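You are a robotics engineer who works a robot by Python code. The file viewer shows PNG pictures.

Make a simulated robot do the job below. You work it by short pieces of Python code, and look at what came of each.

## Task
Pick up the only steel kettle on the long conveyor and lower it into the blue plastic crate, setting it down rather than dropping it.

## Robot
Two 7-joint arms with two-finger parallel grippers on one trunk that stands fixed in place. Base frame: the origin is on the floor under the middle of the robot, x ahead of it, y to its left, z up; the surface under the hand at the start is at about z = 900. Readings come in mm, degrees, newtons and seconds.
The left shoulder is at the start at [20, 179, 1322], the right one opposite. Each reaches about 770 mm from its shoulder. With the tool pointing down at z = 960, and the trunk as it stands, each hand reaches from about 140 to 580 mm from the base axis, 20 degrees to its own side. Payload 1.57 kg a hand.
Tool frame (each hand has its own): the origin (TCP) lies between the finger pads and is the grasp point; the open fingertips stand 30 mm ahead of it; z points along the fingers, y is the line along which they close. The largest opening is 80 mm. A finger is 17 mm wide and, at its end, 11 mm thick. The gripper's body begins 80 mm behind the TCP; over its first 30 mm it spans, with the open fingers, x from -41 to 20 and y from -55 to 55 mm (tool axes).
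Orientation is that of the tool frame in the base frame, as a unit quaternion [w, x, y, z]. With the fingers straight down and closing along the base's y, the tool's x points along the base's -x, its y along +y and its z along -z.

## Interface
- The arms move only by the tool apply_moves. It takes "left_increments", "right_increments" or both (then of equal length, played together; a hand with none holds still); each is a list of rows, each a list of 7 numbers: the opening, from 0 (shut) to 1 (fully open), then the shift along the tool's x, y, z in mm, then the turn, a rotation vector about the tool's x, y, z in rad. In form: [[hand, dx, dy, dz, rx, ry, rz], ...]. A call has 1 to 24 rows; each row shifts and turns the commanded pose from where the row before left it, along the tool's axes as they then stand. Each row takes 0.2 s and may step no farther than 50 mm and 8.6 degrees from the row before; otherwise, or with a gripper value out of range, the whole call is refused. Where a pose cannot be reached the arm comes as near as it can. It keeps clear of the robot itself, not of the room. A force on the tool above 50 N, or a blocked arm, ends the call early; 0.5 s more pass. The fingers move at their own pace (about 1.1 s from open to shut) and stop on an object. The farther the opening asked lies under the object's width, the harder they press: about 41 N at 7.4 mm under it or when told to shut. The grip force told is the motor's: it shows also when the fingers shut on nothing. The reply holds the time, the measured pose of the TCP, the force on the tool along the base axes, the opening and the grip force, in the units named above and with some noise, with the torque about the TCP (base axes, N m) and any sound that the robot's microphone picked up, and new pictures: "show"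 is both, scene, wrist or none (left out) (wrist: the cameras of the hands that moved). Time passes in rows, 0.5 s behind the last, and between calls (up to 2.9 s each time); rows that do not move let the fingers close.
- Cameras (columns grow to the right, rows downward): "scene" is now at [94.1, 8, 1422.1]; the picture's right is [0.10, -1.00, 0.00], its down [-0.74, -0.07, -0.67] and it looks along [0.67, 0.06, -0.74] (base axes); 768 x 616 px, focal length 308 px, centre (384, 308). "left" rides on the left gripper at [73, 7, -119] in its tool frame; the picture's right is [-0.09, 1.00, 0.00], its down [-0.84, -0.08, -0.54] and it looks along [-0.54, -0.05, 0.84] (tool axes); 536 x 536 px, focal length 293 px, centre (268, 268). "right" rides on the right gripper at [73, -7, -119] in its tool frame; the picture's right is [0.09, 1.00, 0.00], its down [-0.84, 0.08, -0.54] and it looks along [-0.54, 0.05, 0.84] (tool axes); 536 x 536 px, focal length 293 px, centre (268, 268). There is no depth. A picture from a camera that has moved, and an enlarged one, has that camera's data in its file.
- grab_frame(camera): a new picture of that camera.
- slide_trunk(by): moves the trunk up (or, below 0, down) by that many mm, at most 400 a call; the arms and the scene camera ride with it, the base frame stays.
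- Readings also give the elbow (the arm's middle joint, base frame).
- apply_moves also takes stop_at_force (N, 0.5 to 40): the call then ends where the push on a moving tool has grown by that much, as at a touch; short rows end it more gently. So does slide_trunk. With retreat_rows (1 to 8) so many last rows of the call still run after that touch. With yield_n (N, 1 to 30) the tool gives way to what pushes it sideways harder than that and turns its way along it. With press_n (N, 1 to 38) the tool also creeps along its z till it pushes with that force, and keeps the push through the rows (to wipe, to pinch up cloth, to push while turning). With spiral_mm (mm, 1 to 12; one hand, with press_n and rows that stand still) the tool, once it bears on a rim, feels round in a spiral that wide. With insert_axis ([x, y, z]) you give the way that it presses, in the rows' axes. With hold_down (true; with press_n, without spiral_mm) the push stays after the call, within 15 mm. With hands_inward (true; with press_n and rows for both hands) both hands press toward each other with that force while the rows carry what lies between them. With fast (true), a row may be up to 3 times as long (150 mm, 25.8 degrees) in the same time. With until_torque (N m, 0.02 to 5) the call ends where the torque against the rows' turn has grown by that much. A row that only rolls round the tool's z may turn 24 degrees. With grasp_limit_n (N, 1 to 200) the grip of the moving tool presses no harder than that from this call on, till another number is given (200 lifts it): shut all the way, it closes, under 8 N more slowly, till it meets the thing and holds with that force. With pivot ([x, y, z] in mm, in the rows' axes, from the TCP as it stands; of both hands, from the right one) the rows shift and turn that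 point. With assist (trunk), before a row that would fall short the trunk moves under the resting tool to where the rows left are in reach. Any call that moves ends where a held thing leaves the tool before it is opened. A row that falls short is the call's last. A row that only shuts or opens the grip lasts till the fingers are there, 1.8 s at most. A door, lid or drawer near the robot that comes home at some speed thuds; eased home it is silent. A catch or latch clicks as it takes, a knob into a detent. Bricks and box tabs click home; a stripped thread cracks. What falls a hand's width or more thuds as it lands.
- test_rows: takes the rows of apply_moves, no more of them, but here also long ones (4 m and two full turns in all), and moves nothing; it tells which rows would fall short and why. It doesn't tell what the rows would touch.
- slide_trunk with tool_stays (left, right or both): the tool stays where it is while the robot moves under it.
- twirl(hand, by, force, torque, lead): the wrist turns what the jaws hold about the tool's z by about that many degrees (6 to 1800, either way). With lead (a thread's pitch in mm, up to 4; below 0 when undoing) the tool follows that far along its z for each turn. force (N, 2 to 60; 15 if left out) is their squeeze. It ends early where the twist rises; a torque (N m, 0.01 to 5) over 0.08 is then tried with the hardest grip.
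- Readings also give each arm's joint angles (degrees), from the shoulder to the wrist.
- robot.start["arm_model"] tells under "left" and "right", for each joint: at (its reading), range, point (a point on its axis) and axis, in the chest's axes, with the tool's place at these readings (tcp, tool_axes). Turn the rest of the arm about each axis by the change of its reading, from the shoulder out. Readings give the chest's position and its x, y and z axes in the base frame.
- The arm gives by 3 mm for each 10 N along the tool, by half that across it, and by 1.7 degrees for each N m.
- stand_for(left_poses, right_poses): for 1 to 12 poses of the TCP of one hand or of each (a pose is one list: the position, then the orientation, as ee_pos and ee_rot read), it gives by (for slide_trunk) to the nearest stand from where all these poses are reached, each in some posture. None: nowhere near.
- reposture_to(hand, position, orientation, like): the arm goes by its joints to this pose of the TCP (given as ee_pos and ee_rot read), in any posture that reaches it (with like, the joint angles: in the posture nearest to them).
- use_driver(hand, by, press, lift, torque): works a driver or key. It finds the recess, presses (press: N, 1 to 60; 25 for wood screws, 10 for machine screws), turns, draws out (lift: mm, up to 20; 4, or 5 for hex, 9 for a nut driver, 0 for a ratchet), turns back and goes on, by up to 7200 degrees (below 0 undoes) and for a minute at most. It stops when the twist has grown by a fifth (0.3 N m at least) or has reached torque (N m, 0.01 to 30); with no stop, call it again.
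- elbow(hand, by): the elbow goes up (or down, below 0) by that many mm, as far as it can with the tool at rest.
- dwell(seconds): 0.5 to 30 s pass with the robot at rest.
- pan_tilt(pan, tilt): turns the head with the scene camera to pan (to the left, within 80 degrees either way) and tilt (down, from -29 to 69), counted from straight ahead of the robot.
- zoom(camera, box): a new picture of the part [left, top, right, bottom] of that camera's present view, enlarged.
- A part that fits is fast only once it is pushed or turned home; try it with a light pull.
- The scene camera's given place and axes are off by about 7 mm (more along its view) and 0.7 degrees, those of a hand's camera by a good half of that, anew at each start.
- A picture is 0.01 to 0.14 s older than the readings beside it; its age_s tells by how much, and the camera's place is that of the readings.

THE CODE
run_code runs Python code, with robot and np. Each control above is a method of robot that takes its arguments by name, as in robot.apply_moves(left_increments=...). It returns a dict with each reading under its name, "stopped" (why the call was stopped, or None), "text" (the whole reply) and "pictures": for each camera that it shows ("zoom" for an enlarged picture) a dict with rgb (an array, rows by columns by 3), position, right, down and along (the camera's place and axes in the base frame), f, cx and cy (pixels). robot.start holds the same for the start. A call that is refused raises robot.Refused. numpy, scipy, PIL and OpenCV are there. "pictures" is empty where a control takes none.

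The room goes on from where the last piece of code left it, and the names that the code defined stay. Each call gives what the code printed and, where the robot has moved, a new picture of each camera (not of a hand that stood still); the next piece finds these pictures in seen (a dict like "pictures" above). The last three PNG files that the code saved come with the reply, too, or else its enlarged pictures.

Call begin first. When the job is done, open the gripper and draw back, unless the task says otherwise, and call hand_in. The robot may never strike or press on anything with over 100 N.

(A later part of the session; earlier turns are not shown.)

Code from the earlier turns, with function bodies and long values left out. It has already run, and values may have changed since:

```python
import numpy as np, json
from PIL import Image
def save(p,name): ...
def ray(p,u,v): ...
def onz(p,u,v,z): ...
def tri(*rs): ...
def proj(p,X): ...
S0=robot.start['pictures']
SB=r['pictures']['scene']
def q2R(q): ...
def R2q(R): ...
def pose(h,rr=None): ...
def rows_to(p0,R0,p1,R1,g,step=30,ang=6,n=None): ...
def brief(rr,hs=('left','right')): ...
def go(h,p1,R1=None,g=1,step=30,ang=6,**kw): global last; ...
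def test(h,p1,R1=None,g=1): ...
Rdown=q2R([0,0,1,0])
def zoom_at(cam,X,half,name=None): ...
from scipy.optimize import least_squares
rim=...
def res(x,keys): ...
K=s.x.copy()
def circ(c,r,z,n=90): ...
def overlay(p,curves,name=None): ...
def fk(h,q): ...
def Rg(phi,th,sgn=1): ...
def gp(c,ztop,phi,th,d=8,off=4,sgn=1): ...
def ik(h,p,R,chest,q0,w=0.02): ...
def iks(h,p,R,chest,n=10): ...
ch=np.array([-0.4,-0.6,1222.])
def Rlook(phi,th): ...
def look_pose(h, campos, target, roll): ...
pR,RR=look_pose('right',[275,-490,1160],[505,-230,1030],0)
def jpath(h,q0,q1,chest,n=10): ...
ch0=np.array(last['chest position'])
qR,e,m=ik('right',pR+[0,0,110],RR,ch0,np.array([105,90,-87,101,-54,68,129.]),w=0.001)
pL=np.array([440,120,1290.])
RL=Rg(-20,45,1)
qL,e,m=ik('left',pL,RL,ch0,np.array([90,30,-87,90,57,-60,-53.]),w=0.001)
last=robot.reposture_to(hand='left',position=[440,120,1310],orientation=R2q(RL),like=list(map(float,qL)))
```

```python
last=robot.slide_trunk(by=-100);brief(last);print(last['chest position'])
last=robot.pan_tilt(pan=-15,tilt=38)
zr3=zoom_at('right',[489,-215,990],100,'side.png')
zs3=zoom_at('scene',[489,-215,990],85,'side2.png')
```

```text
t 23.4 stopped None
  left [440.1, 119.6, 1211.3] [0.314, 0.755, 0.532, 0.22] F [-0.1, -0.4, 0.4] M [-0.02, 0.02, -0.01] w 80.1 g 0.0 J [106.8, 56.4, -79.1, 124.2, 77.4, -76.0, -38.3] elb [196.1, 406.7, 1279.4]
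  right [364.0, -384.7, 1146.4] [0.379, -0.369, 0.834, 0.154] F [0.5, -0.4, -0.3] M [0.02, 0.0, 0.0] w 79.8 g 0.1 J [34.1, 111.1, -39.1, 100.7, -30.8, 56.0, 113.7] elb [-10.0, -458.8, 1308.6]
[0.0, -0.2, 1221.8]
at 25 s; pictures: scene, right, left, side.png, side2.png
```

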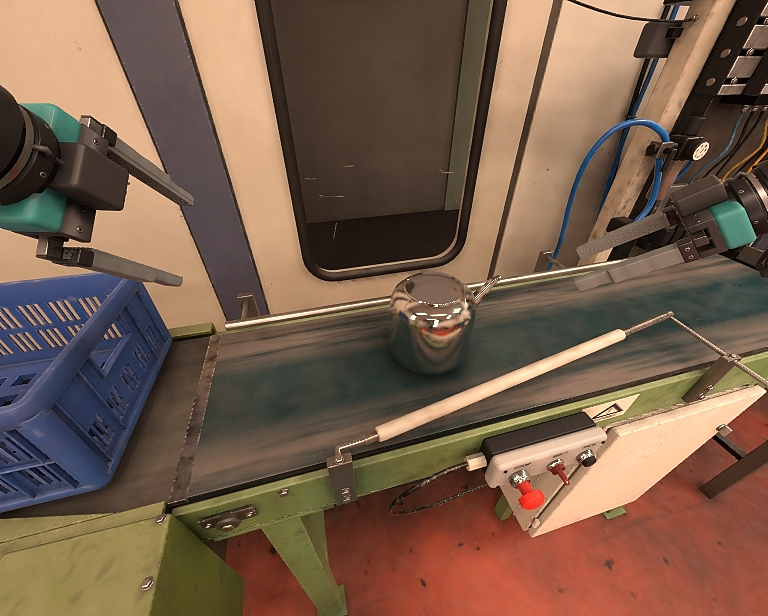

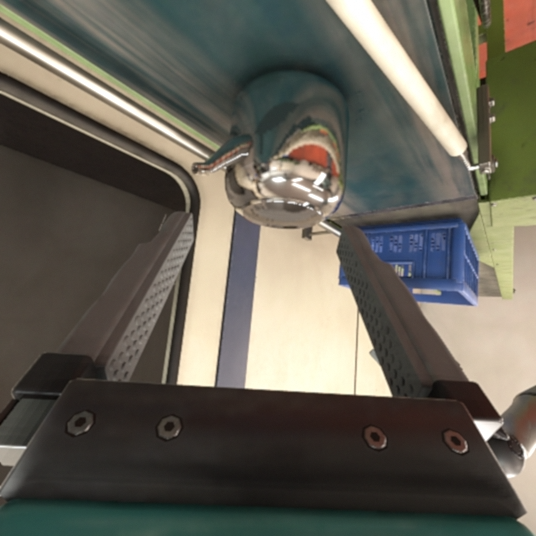

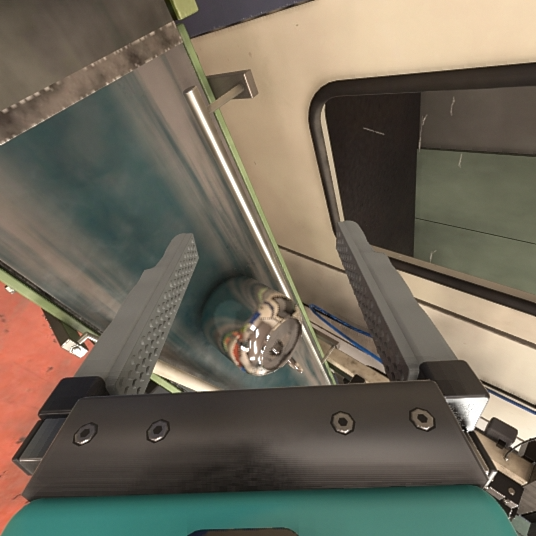

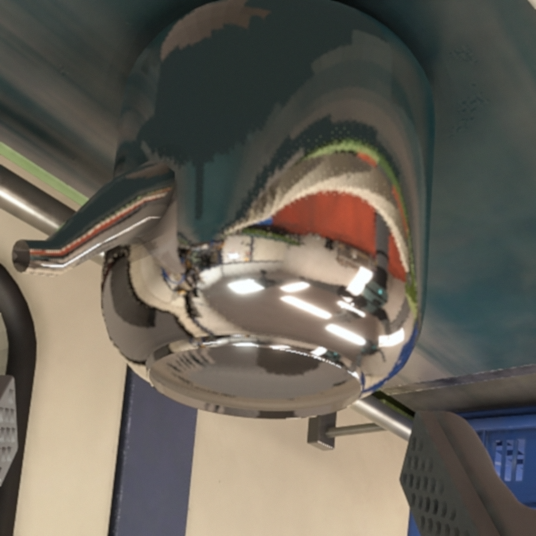

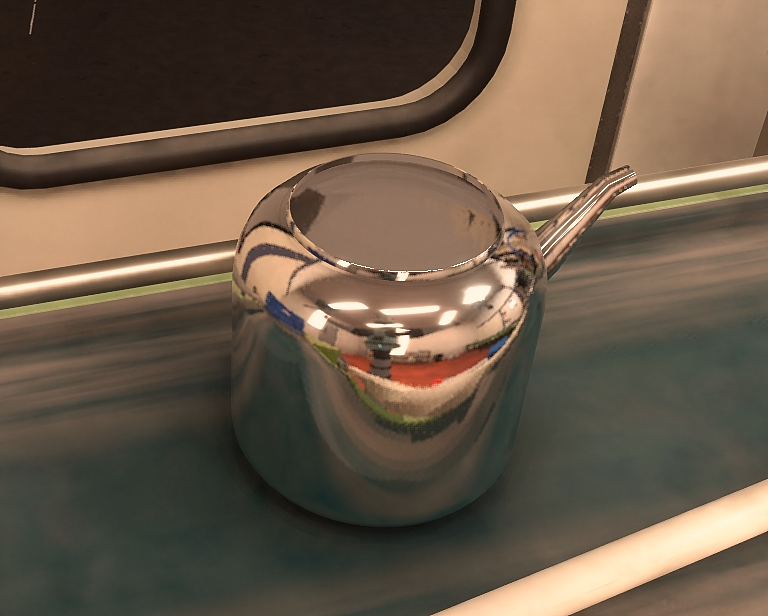

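```python
rim['zr3']=(zr3,[(147,368),(362,385),(250,339),(265,418)])
rim['zs3']=(zs3,[(289,205),(503,222),(385,153),(400,272)])
s=least_squares(res,K,args=(list(rim),)); print(s.x.round(1),np.round(s.fun,1));K=s.x.copy()
prof=[(49.5,1048),(50.5,1043),(60,1038),(67,1030),(72,1018),(75,1000),(76,960),(75,920),(70,908)]
cur=[(circ(K,r_,z_),(255,0,0) if i%2==0 else (0,255,0)) for i,(r_,z_) in enumerate(prof)]
overlay(zr3,cur,'o1.png');overlay(zs3,cur,'o2.png')
rr=robot.pan_tilt(pan=45,tilt=38);SD=rr['pictures']['scene'];last=rr
```

```text
[ 490.  -215.2 1047.6   49.4] [ 0.7 -0.1  1.1 -1.4  0.6 -0.2  0.   0.3  0.2 -1.1  0.1  1.2  0.3 -0.2
 -3.2 -1.5  2.2 -0.3  0.7 -0.7 -2.   1.3 -1.1  3.4  2.4 -0.4 -0.9  0.6
 -2. ]
at 26 s; pictures: scene, o1.png, o2.png
```

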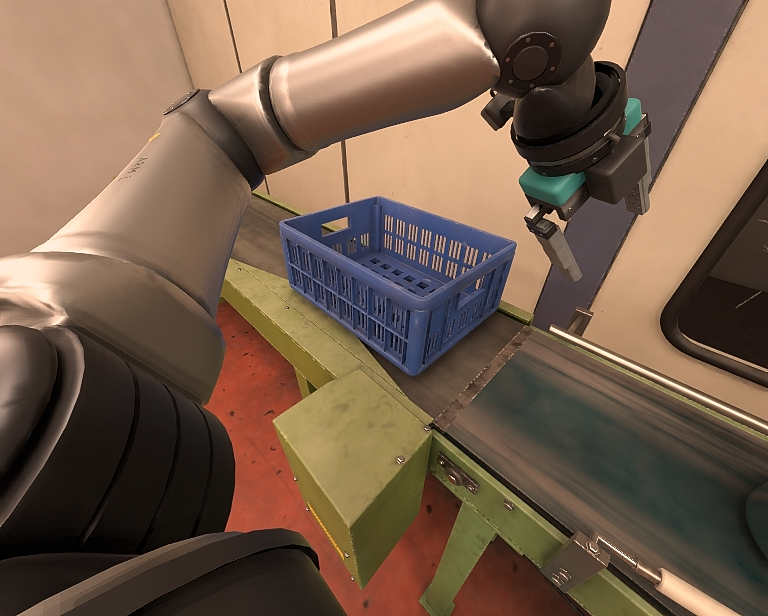

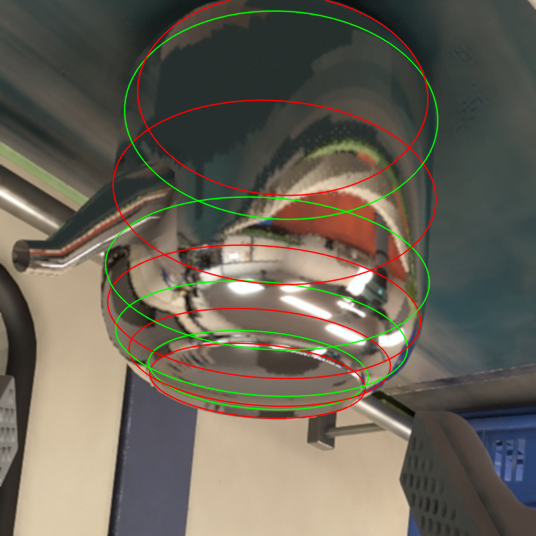

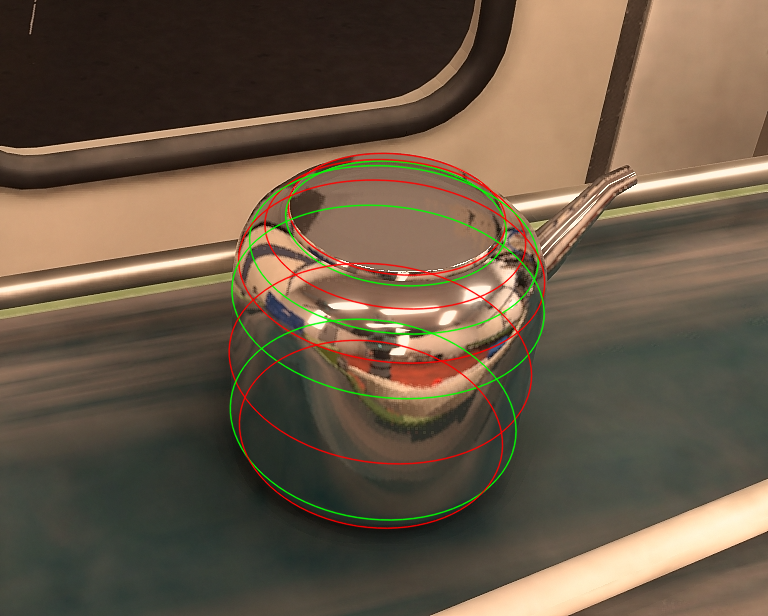

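```python
for nm,a,b,c in [('NL',(279,222),(317,247),None),('FL',(379,197),(408,219),(493,332)),('FR',(517,243),(535,279),(250,343)),('NR',(418,307),(441,343),(223,170))]:
    rs=[ray(SD,*a),ray(SB,*b)]+([ray(S0['left'],*c)] if c else [])
    print(nm,tri(*rs)[0].round(),onz(SD,*a,1055).round(),onz(SB,*b,1055).round(), onz(S0['left'],*c,1055).round() if c else '')
print('bottom NR',tri(ray(SD,412,376),ray(SB,433,399),ray(S0['scene'],250,378)))
print('floor holes',[onz(S0['left'],u,v,910).round() for u,v in [(270,196),(276,264),(444,183),(425,253)]])
ch=np.array(last['chest position'])
q0=np.array([86,-13,-87,55,57,-52,-53.])
for cc in [(500,400),(510,440),(515,470)]:
  for phi in (-40,-20,0,20):
    p,R=gp(cc,1055,phi,45); q,e,m=ik('left',p,R,ch,q0)
    print(cc,phi,q.round(),round(e,1),round(m),(fk('left',q)[2][3]+ch).round())
```

```text
NL [ 362.  665. 1079.] [ 388.  719. 1055.] [ 382.  704. 1055.] 
FL [ 681.  686. 1051.] [ 672.  680. 1055.] [ 670.  679. 1055.] [ 682.  682. 1055.]
FR [ 646.  269. 1072.] [ 674.  280. 1055.] [ 669.  281. 1055.] [ 671.  262. 1055.]
NR [ 362.  274. 1069.] [ 369.  286. 1055.] [ 373.  283. 1055.] [ 370.  267. 1055.]
bottom NR (array([336.15934556, 259.01324969, 952.17772724]), [3.7220420308731663, 4.669814786492067, 1.73399603534363])
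floor holes [array([458., 317., 910.]), array([601., 317., 910.]), array([462., 621., 910.]), array([603., 616., 910.])]
(500, 400) -40 [  55.   59.  -35.   68.   95.  -71. -134.] 0.0 38 [ 168.  420. 1147.]
(500, 400) -20 [  57.   66.  -46.   79.   86.  -56. -106.] 0.0 59 [ 147.  436. 1162.]
(500, 400) 0 [ 63.  68. -58.  86.  67. -53. -72.] 0.0 58 [ 143.  441. 1177.]
(500, 400) 20 [ 70.  67. -67.  89.  50. -61. -42.] 0.0 54 [ 153.  437. 1184.]
(510, 440) -40 [  62.   56.  -37.   52.   95.  -75. -145.] 0.0 27 [ 189.  409. 1158.]
(510, 440) -20 [  58.   62.  -42.   67.   88.  -60. -117.] 0.0 55 [ 161.  427. 1158.]
(510, 440) 0 [ 64.  67. -56.  76.  73. -52. -83.] 0.0 63 [ 150.  437. 1175.]
(510, 440) 20 [ 68.  66. -63.  80.  54. -58. -52.] 0.0 57 [ 156.  435. 1181.]
(515, 470) -40 [  70.   52.  -39.   35.   95.  -79. -155.] 0.0 17 [ 211.  396. 1176.]
(515, 470) -20 [  61.   59.  -40.   56.   89.  -63. -126.] 0.0 46 [ 175.  420. 1160.]
(515, 470) 0 [ 64.  65. -54.  67.  77. -52. -93.] 0.0 63 [ 158.  433. 1174.]
(515, 470) 20 [ 68.  65. -61.  72.  58. -55. -60.] 0.0 60 [ 160.  432. 1179.]
at 26 s; pictures: none, as the robot has not moved
```

```python
last=robot.pan_tilt(pan=-15,tilt=38)
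PHI,TH=-38,44
pG,RG=gp(K,1048,PHI,TH,d=4,off=-2);print(pG)
pPre=pG-RG[:,2]*90+[0,0,30];print(pPre)
t=test('left',pPre,RG,g=0.6)
if 'every row' in t['text']:
    go('left',pPre,RG,g=0.6,step=22)
    test('left',pG,RG,g=0.6)
```

```text
[ 529.64698285 -246.14713542 1043.73332406]
[ 480.38113891 -207.65643967 1138.47390609]
every row is in reach
t 31.5 stopped None
  left [479.3, -208.0, 1136.1] [0.333, 0.835, 0.405, 0.165] F [-0.4, -1.0, 0.7] M [0.0, 0.01, 0.03] w 48.0 g 0.1 J [98.0, -1.3, -86.7, 82.0, 64.1, -64.8, -38.1] elb [307.0, 143.3, 1264.3]
every row is in reach
at 32 s; pictures: scene, left
```

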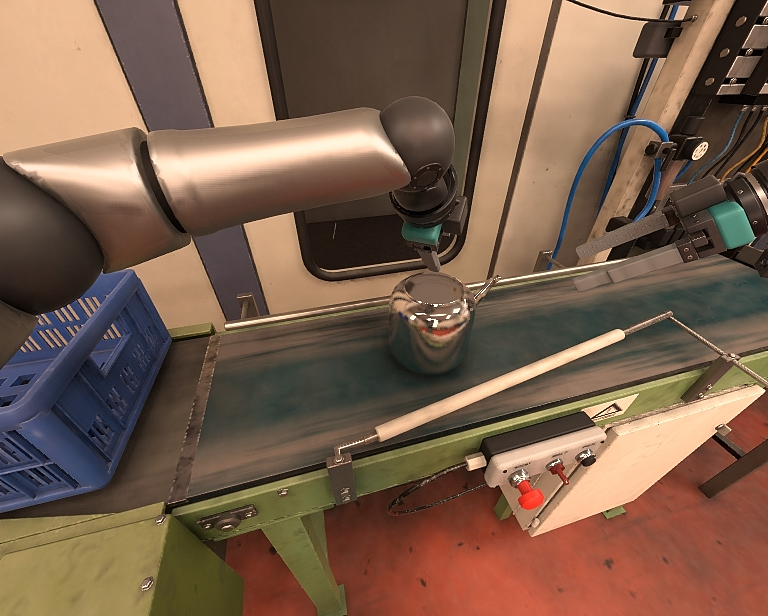

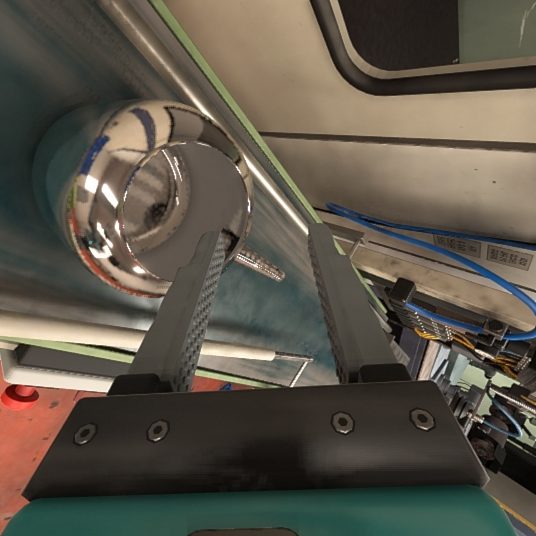

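```python
go('left',pG-RG[:,2]*55,RG,g=0.5,step=8,stop_at_force=5)
last=robot.dwell(seconds=0.5);brief(last,('left',))
zl1=zoom_at('left',[505,-225,1045],120)
zr4=zoom_at('right',[505,-228,1050],80)
cur=[(circ(K,r_,z_),(255,0,0) if i%2==0 else (0,255,0)) for i,(r_,z_) in enumerate(prof) if i in (0,3)]
overlay(zl1,cur,'o1.png');Image.fromarray(zr4['rgb'][::-1,::-1]).save('o2.png')
```

```text
t 34.2 stopped None
  left [500.2, -222.8, 1084.5] [0.339, 0.833, 0.404, 0.166] F [-0.5, -0.1, -0.2] M [0.03, 0.02, 0.01] w 40.0 g 0.0 J [91.9, -4.6, -90.1, 75.2, 58.9, -58.8, -39.0] elb [309.9, 123.7, 1232.2]
t 34.7 stopped None
  left [500.4, -222.3, 1084.5] [0.339, 0.833, 0.404, 0.166] F [0.1, 0.7, 1.2] M [-0.04, 0.0, -0.01] w 40.0 g 0.2 J [91.9, -4.5, -90.1, 75.2, 58.9, -58.8, -39.0] elb [309.9, 123.7, 1232.2]
at 35 s; pictures: scene, left, o1.png, o2.png
```

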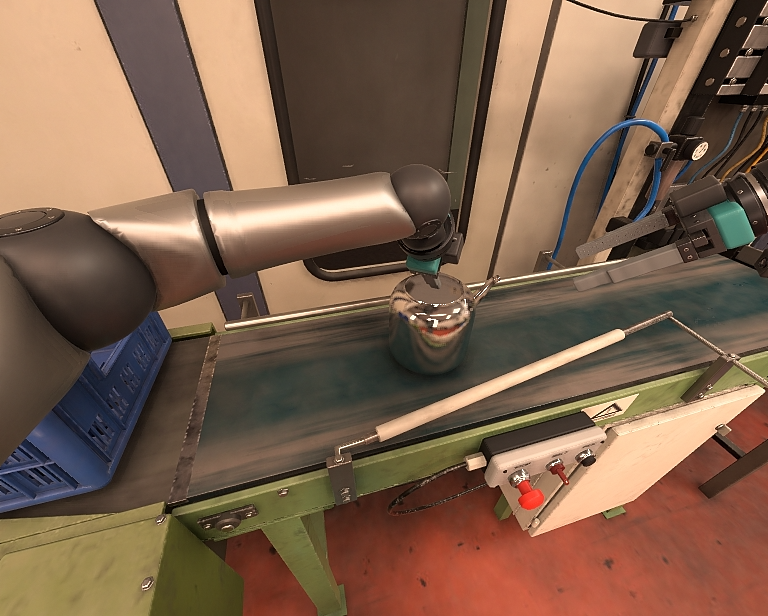

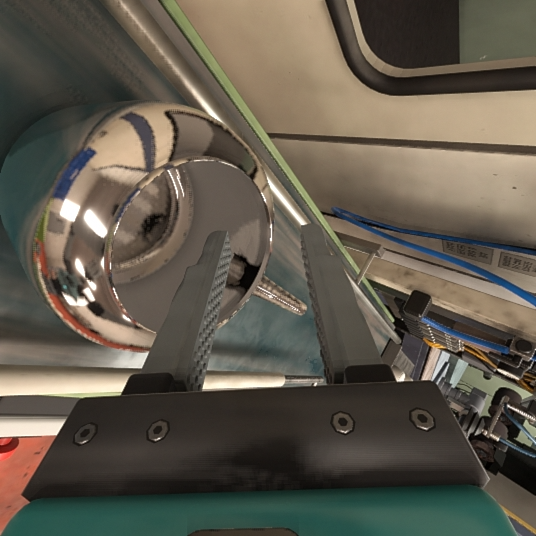

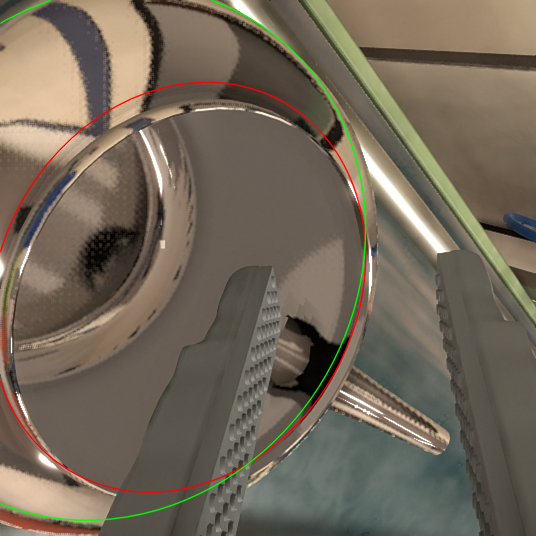

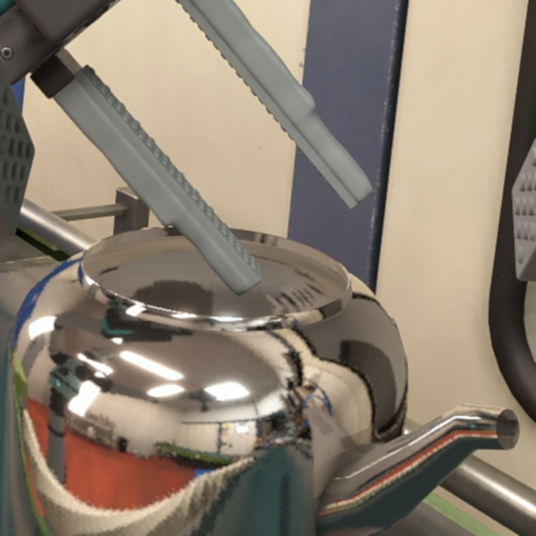

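```python
pl,Rl=pose('left')
tips=[pl+Rl@np.array([x,y,30]) for x in (8.5,-8.5) for y in (-20,20)]
print('left cam',[proj(zl1,t).round() for t in tips])
print('right cam',[(535-proj(zr4,t)).round() for t in tips])
rim['zl1']=(zl1,[(215,105),(300,125),(366,250),(345,370),(300,428),(13,345),(40,222),(120,133),(60,470)])
def res2(x):
    p,pts=rim['zl1'];return [np.hypot(*(onz(p,u,v,x[2])[:2]-x[:2]))-49 for u,v in pts]
s=least_squares(res2,K[:3]);print(s.x.round(1),np.round(s.fun,1));KL=s.x
f=np.radians(PHI)
for c in (K,KL):
    print('lip in tool',Rl.T@(np.array([c[0]+49*np.cos(f),c[1]+49*np.sin(f),c[2]])-pl))
im=overlay(zl1,[(np.array([tips[0],tips[2]]),(255,0,0)),(np.array([tips[1],tips[3]]),(255,0,0)),(circ(KL,49,KL[2]),(0,255,0))],'o1.png')
im=overlay(zr4,[(np.array([tips[0],tips[2]]),(255,0,0)),(np.array([tips[1],tips[3]]),(255,0,0)),(circ(K,49,K[2]),(0,255,0))]);Image.fromarray(im[::-1,::-1]).save('o2.png')
```

```text
left cam [array([277., 241.]), array([439., 228.]), array([287., 302.]), array([441., 289.])]
right cam [array([265., 260.]), array([347., 195.]), array([266., 276.]), array([352., 208.])]
[ 488.4 -219.3 1047.7] [-0.2  0.6 -0.4  0.9 -1.1 -0.8 -0.3  0.2  1.2]
lip in tool [-0.76111536  0.24546956 51.79612531]
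lip in tool [-4.97639297  1.1962702  52.68713001]
at 35 s; pictures: o1.png, o2.png
```

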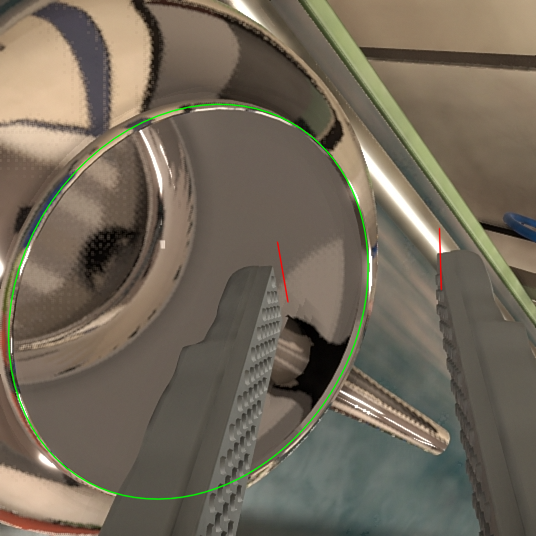

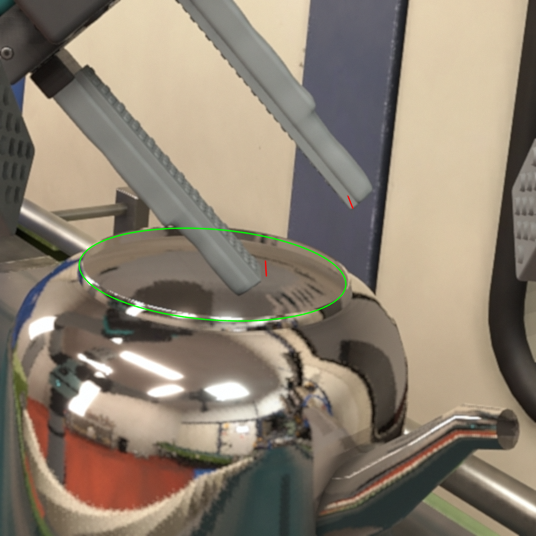

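```python
last=robot.apply_moves(left_increments=[[0.5,0,0,4,0,0,0]]*14,stop_at_force=3);brief(last,('left',))
last=robot.dwell(seconds=0.5);brief(last,('left',))
def views(X=None,hl=130,hr=85):
    X=pose('left')[0] if X is None else X
    a=zoom_at('left',X,hl,'vl.png');b=zoom_at('right',X,hr)
    Image.fromarray(b['rgb'][::-1,::-1]).save('vr.png');return a,b
a,b=views()
```

```text
t 37.9 stopped None
  left [531.0, -246.6, 1043.1] [0.339, 0.833, 0.404, 0.166] F [0.6, 0.2, -1.2] M [0.02, 0.04, 0.0] w 40.0 g 0.1 J [86.7, -12.8, -91.4, 57.2, 59.4, -51.6, -47.6] elb [295.1, 88.1, 1208.0]
t 38.5 stopped None
  left [530.9, -246.4, 1043.1] [0.339, 0.833, 0.405, 0.166] F [-0.1, -0.4, -0.8] M [0.02, -0.02, -0.03] w 40.0 g 0.1 J [86.7, -12.8, -91.4, 57.2, 59.3, -51.7, -47.5] elb [295.1, 88.1, 1208.0]
at 38 s; pictures: scene, left, vl.png, vr.png
```

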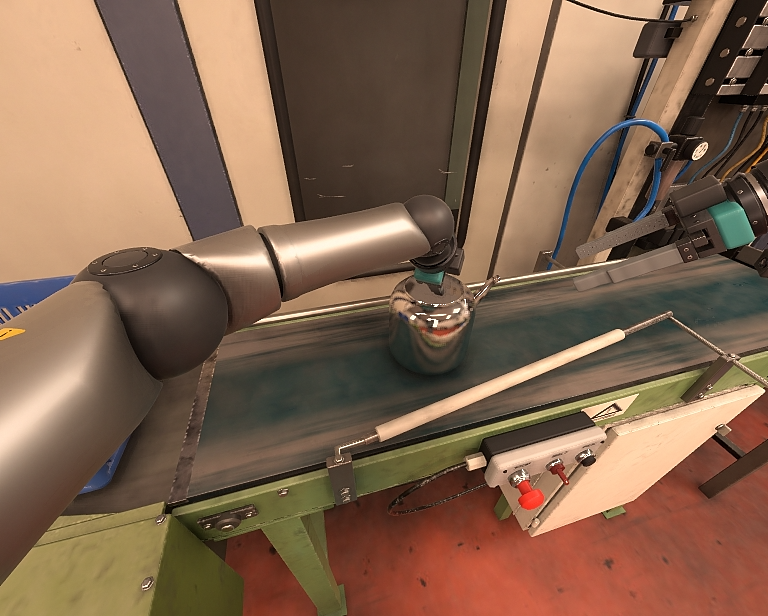

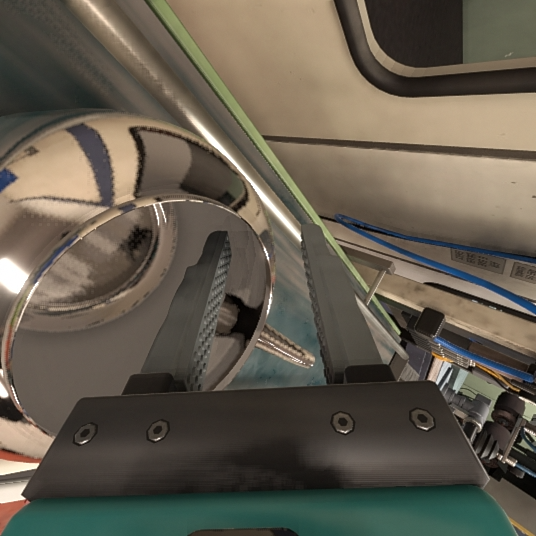

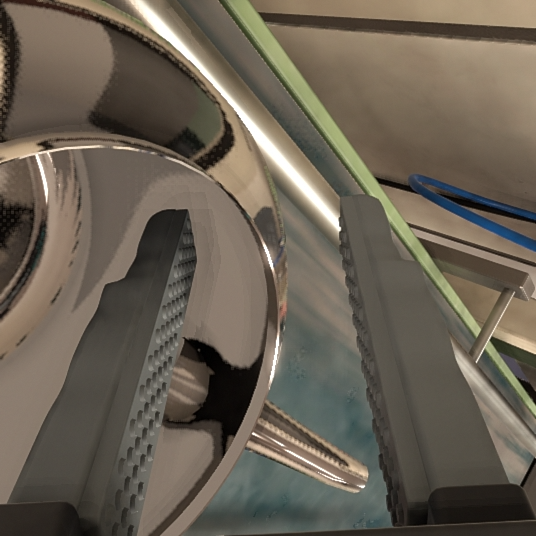

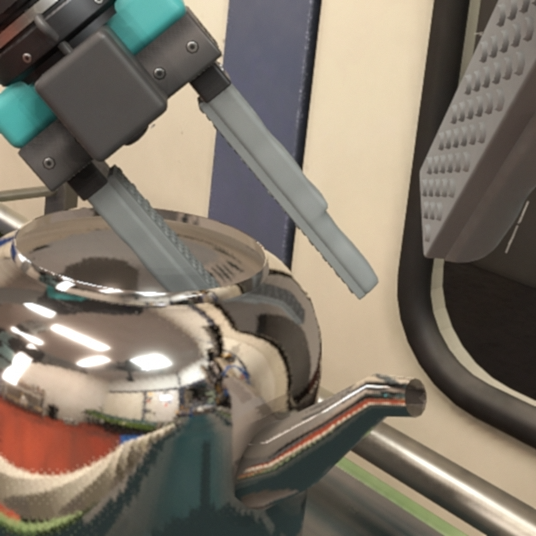

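```python
for g in (0.3,0.22,0.17,0.12):
    last=robot.apply_moves(left_increments=[[g,0,0,0,0,0,0]]*4)
    Rl=pose('left')[1];F=np.array(last['left_wrist_force'])
    print(g,last['left_width'],last['left_gripper_force'],F,(Rl.T@F).round(1),last['left_moment'],last['stopped'])
    if np.linalg.norm(F)>3 or last['left_gripper_force']>3: break
a,b=views()
```

```text
0.3 24.1 0.0 [ 0.5 -0.2 -0.9] [ 0.1 -0.3  1. ] [-0.01, 0.0, 0.0] None
0.22 17.9 0.0 [-0.5  0.5  0.6] [ 0.1 -0.1 -0.9] [0.01, 0.01, 0.0] None
0.17 13.9 0.0 [-0.1 -0.6  1. ] [-0.5  0.9 -0.5] [0.0, 0.03, 0.01] None
0.12 10.0 0.6 [-0.9  0.2 -0.9] [-0.4 -1.2  0.1] [0.0, 0.04, 0.0] None
at 43 s; pictures: scene, left, vl.png, vr.png
```

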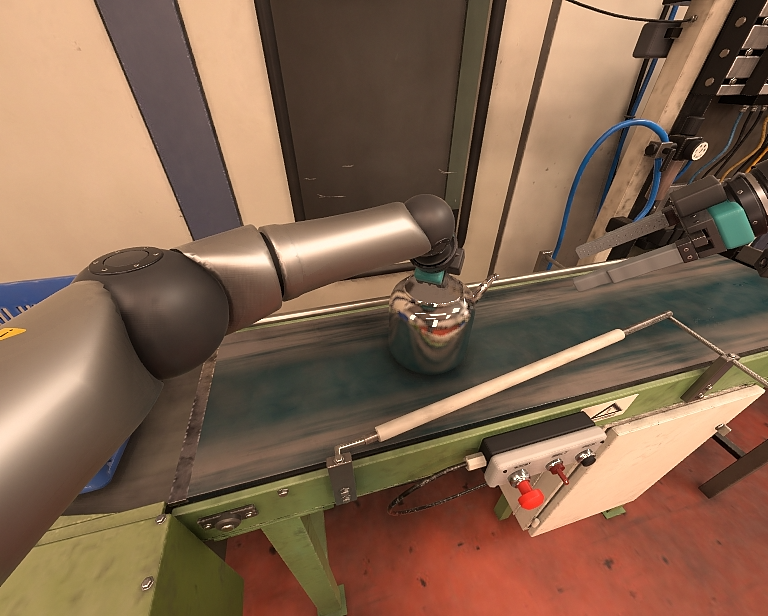

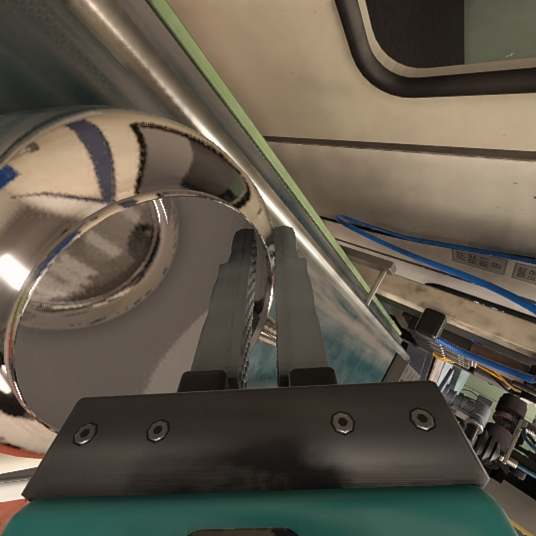

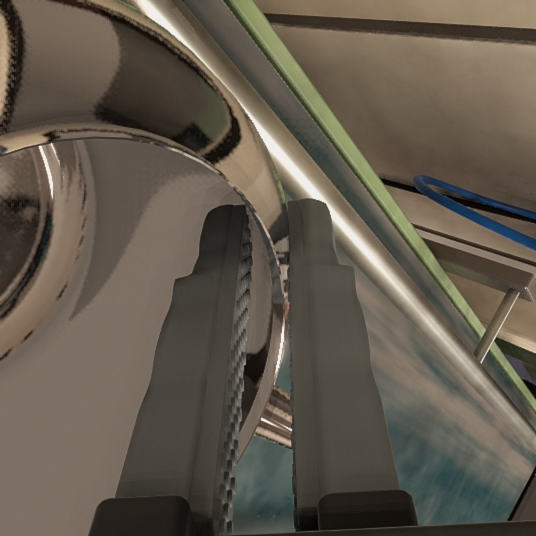

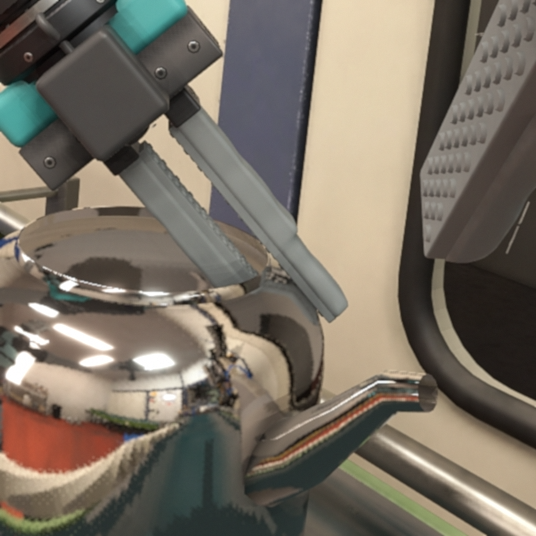

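```python
for g in (0.08,0.04,0.0):
    last=robot.apply_moves(left_increments=[[g,0,0,0,0,0,0]]*4)
    Rl=pose('left')[1];F=np.array(last['left_wrist_force'])
    print(g,last['left_width'],last['left_gripper_force'],F,(Rl.T@F).round(1),last['left_moment'],last['stopped'])
    if np.linalg.norm(F)>12: break
brief(last,('left',))
a,b=views()
```

```text
0.08 9.3 13.2 [2.4 1.6 0.7] [2.7 1.1 0.1] [0.28, 0.09, -0.18] None
0.04 8.6 27.3 [1.8 2.1 1.8] [ 2.8  1.3 -1.2] [0.39, 0.1, -0.19] None
0.0 8.6 27.3 [1.8 0.5 2.4] [ 1.5  2.4 -1. ] [0.39, 0.16, -0.17] None
t 46.6 stopped None
  left [531.1, -247.0, 1045.1] [0.335, 0.836, 0.402, 0.165] F [1.8, 0.5, 2.4] M [0.39, 0.16, -0.17] w 8.6 g 27.3 J [86.9, -13.0, -91.1, 56.8, 60.1, -52.1, -48.7] elb [295.8, 86.5, 1208.2]
at 47 s; pictures: scene, vl.png, vr.png
```

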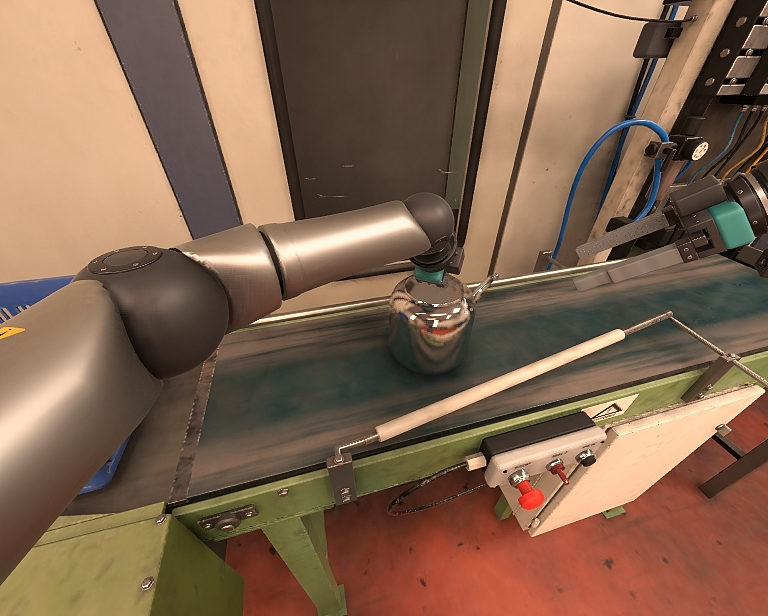

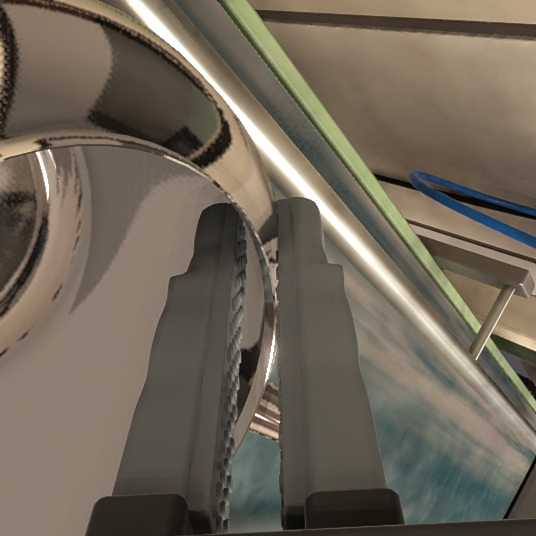

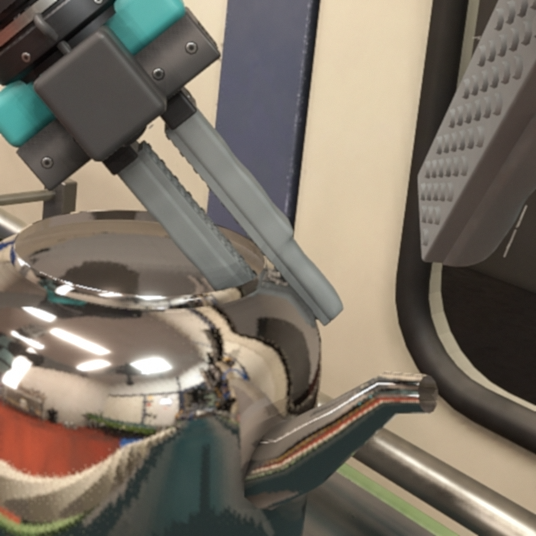

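```python
last=robot.apply_moves(left_increments=[[0,0,0,0,0,0,0]]*5);brief(last,('left',))
p0,R0=pose('left');pGrasp,RGrasp=p0.copy(),R0.copy()
go('left',p0+[0,0,18],g=0,step=3)
last=robot.dwell(seconds=1.0);brief(last,('left',))
a,b=views()
zz=zoom_at('right',[490,-215,980],110);Image.fromarray(zz['rgb'][::-1,::-1]).save('vr2.png')
```

```text
t 47.7 stopped None
  left [531.1, -247.0, 1045.1] [0.335, 0.836, 0.402, 0.165] F [2.0, 1.8, 2.4] M [0.43, 0.11, -0.2] w 8.6 g 26.9 J [86.9, -13.0, -91.1, 56.8, 60.1, -52.1, -48.7] elb [295.8, 86.5, 1208.2]
t 50.9 stopped None
  left [531.2, -247.7, 1062.5] [0.343, 0.831, 0.405, 0.165] F [1.2, 0.1, 3.1] M [-0.13, -0.3, 0.06] w 4.8 g 40.9 J [88.3, -12.4, -90.2, 57.9, 60.5, -52.8, -48.0] elb [296.6, 88.7, 1213.7]
t 51.9 stopped None
  left [531.0, -247.8, 1062.5] [0.342, 0.831, 0.405, 0.165] F [1.0, 0.4, 0.3] M [-0.07, -0.21, 0.0] w 4.8 g 41.1 J [88.4, -12.4, -90.2, 58.1, 60.5, -52.9, -47.9] elb [296.6, 88.7, 1213.7]
at 52 s; pictures: scene, left, vl.png, vr.png, vr2.png
```

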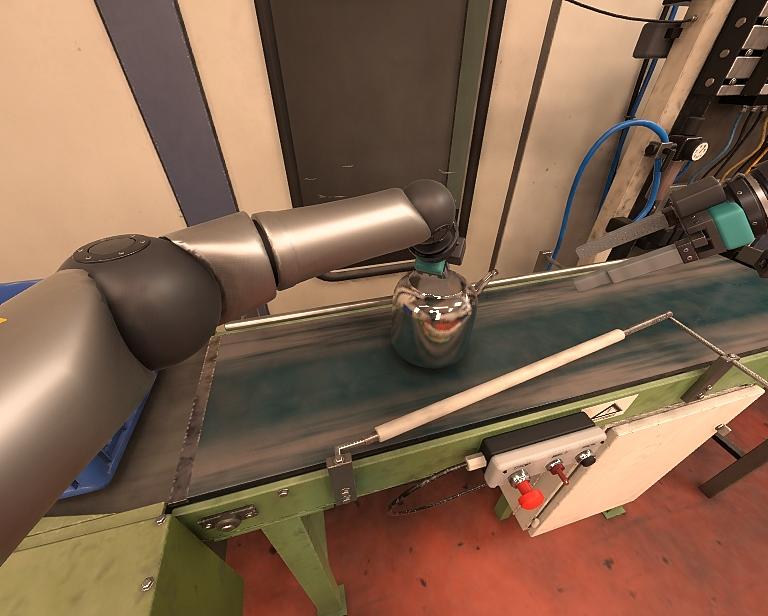

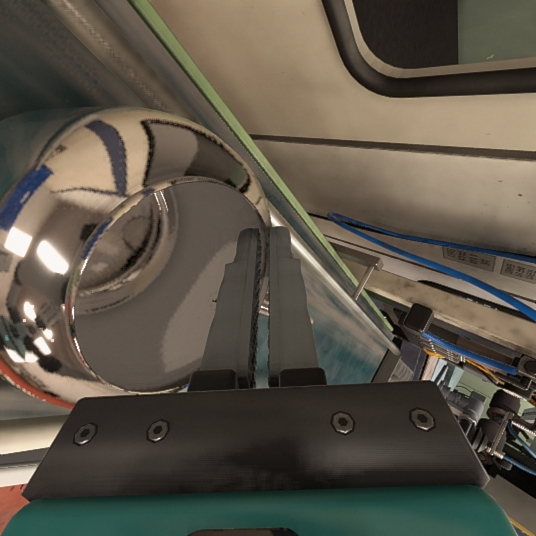

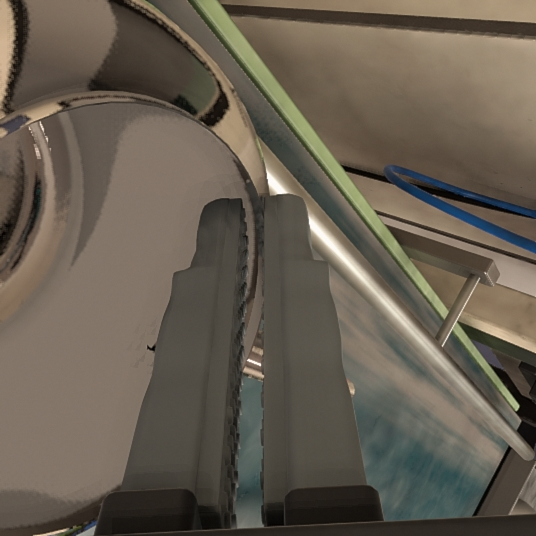

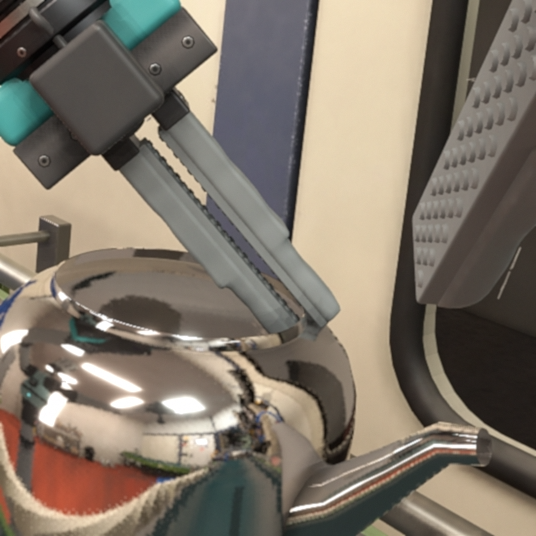

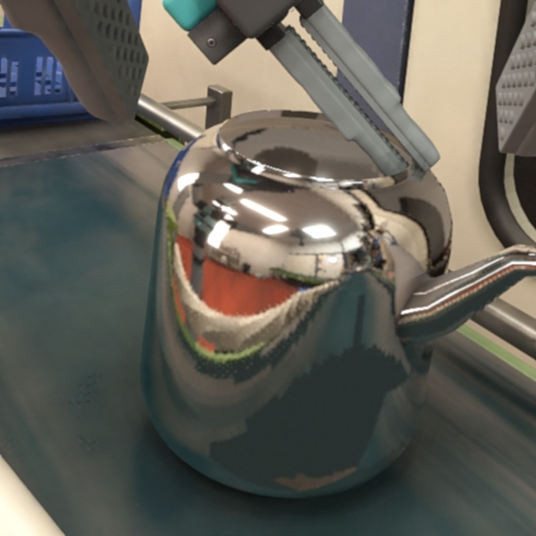

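```python
print(last['text'])
L1=robot.grab_frame(camera='left')['pictures']['left']
last=robot.dwell(seconds=2.0);brief(last,('left',))
L2=robot.grab_frame(camera='left')['pictures']['left']
Image.fromarray(np.hstack([L1['rgb'],L2['rgb']])).save('cmp.png')
zr5=zoom_at('right',[500,-222,990],100)
zs5=zoom_at('scene',[500,-222,990],85)
cur=[(circ(K,r_,z_),(255,0,0) if i%2==0 else (0,255,0)) for i,(r_,z_) in enumerate(prof) if i in (0,8)]
overlay(zr5,cur,'o1.png');overlay(zs5,cur,'o2.png');
```

```text
clock: 51.9
left_ee_pos: [531.0, -247.8, 1062.5]
left_ee_rot: [0.342, 0.831, 0.405, 0.165]
left_wrist_force: [1.0, 0.4, 0.3]
left_mean force: [0.46, 0.17, -0.18]
left_moment: [-0.07, -0.21, 0.0]
left_width: 4.8
left_gripper_force: 41.1
left_joint angles: [88.4, -12.4, -90.2, 58.1, 60.5, -52.9, -47.9]
left_elbow: [296.6, 88.7, 1213.7]
right_ee_pos: [363.1, -385.2, 1143.6]
right_ee_rot: [0.379, -0.369, 0.834, 0.154]
right_wrist_force: [-0.4, -0.4, 0.8]
right_mean force: [0.07, 0.21, -0.01]
right_moment: [-0.03, 0.0, 0.01]
right_width: 79.8
right_gripper_force: 0.0
right_joint angles: [34.2, 111.0, -39.6, 100.9, -30.8, 55.7, 113.4]
right_elbow: [-9.9, -459.1, 1310.3]
trunk travel left (down, up): [-275.0, 295.0]
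chest position: [0.9, -0.6, 1222.4]
chest axes: [[1.0, 0.0, -0.0001], [0.0, 1.0, 0.0], [0.0001, 0.0, 1.0]]
head pan, tilt: [-15.0, 38.1]
t 53.9 stopped None
  left [531.0, -247.7, 1062.6] [0.342, 0.831, 0.405, 0.165] F [-0.3, 0.2, 0.6] M [-0.04, -0.2, -0.01] w 4.8 g 40.9 J [88.4, -12.4, -90.2, 58.0, 60.5, -52.9, -47.9] elb [296.6, 88.7, 1213.7]
at 54 s; pictures: scene, cmp.png, o1.png, o2.png
```

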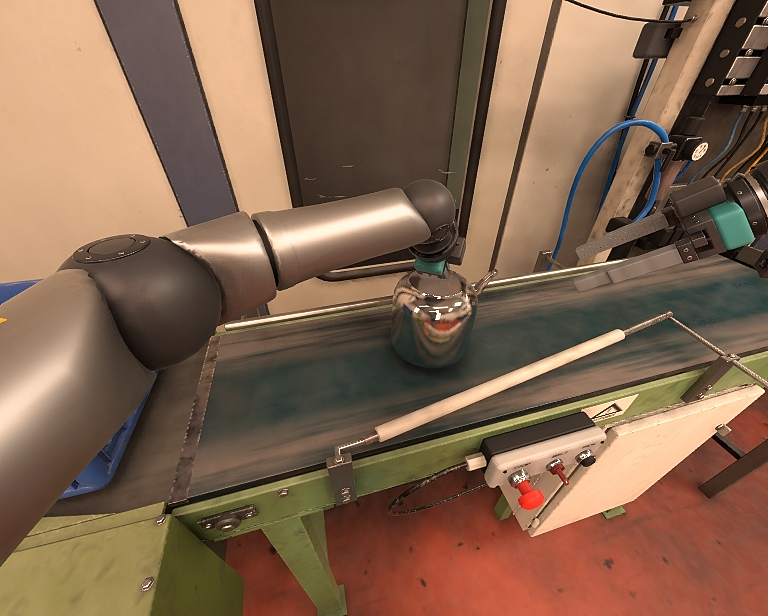

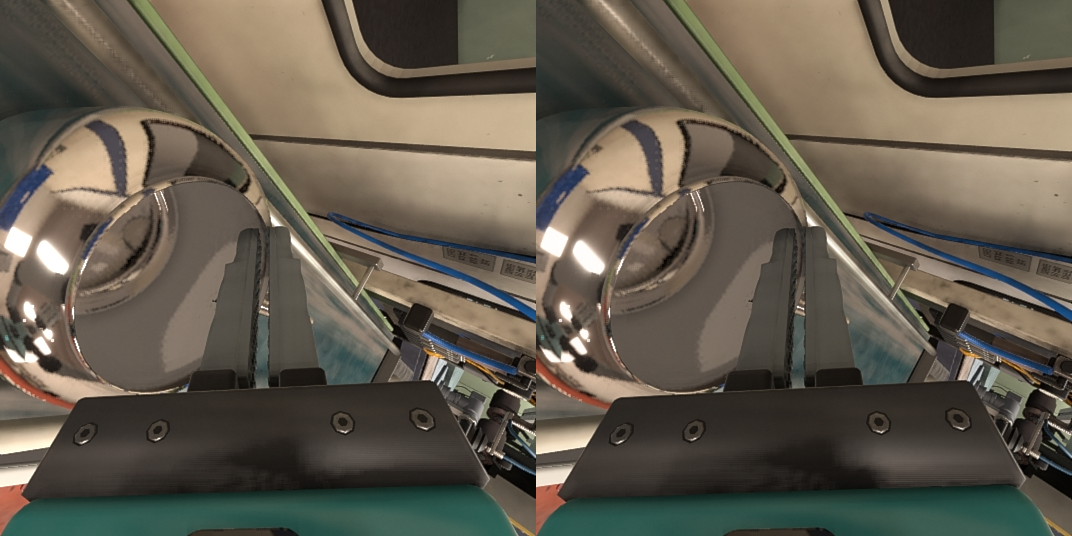

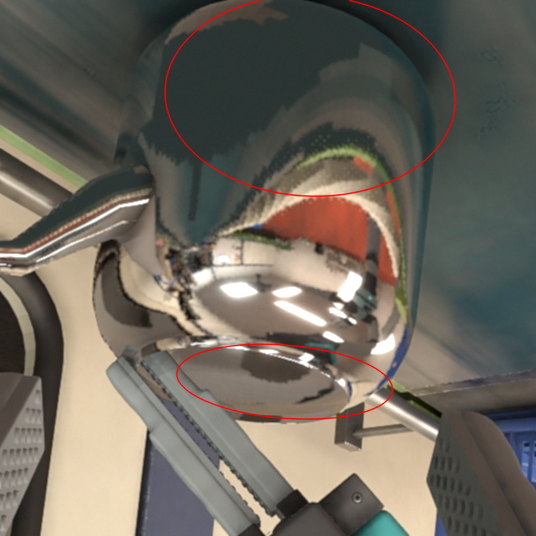

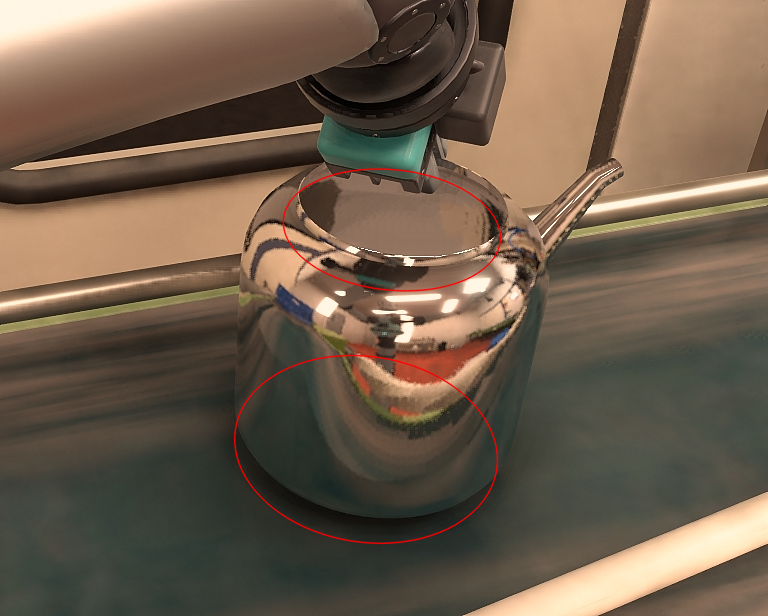

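```python
for g in (0.1,0.2,0.35):
    last=robot.apply_moves(left_increments=[[g,0,0,0,0,0,0]]*3)
    print(g,last['left_width'],last['left_gripper_force'],last['left_wrist_force'],last['left_moment'],last['stopped'], [l for l in last['text'].split('\n') if 'sound' in l or 'heard' in l])
last=robot.dwell(seconds=0.7)
zl6=zoom_at('left',[505,-225,1048],130,'vl.png')
zr6=zoom_at('right',[505,-225,1040],85,'vr.png')
```

```text
0.1 7.6 1.6 [-1.5, 1.0, -2.6] [0.04, 0.02, 0.01] None []
0.2 15.4 0.1 [0.2, 0.0, 0.7] [-0.02, 0.01, -0.03] None []
0.35 27.5 0.0 [0.6, -0.5, 0.4] [0.01, -0.01, 0.02] None []
at 57 s; pictures: scene, left, vl.png, vr.png
```

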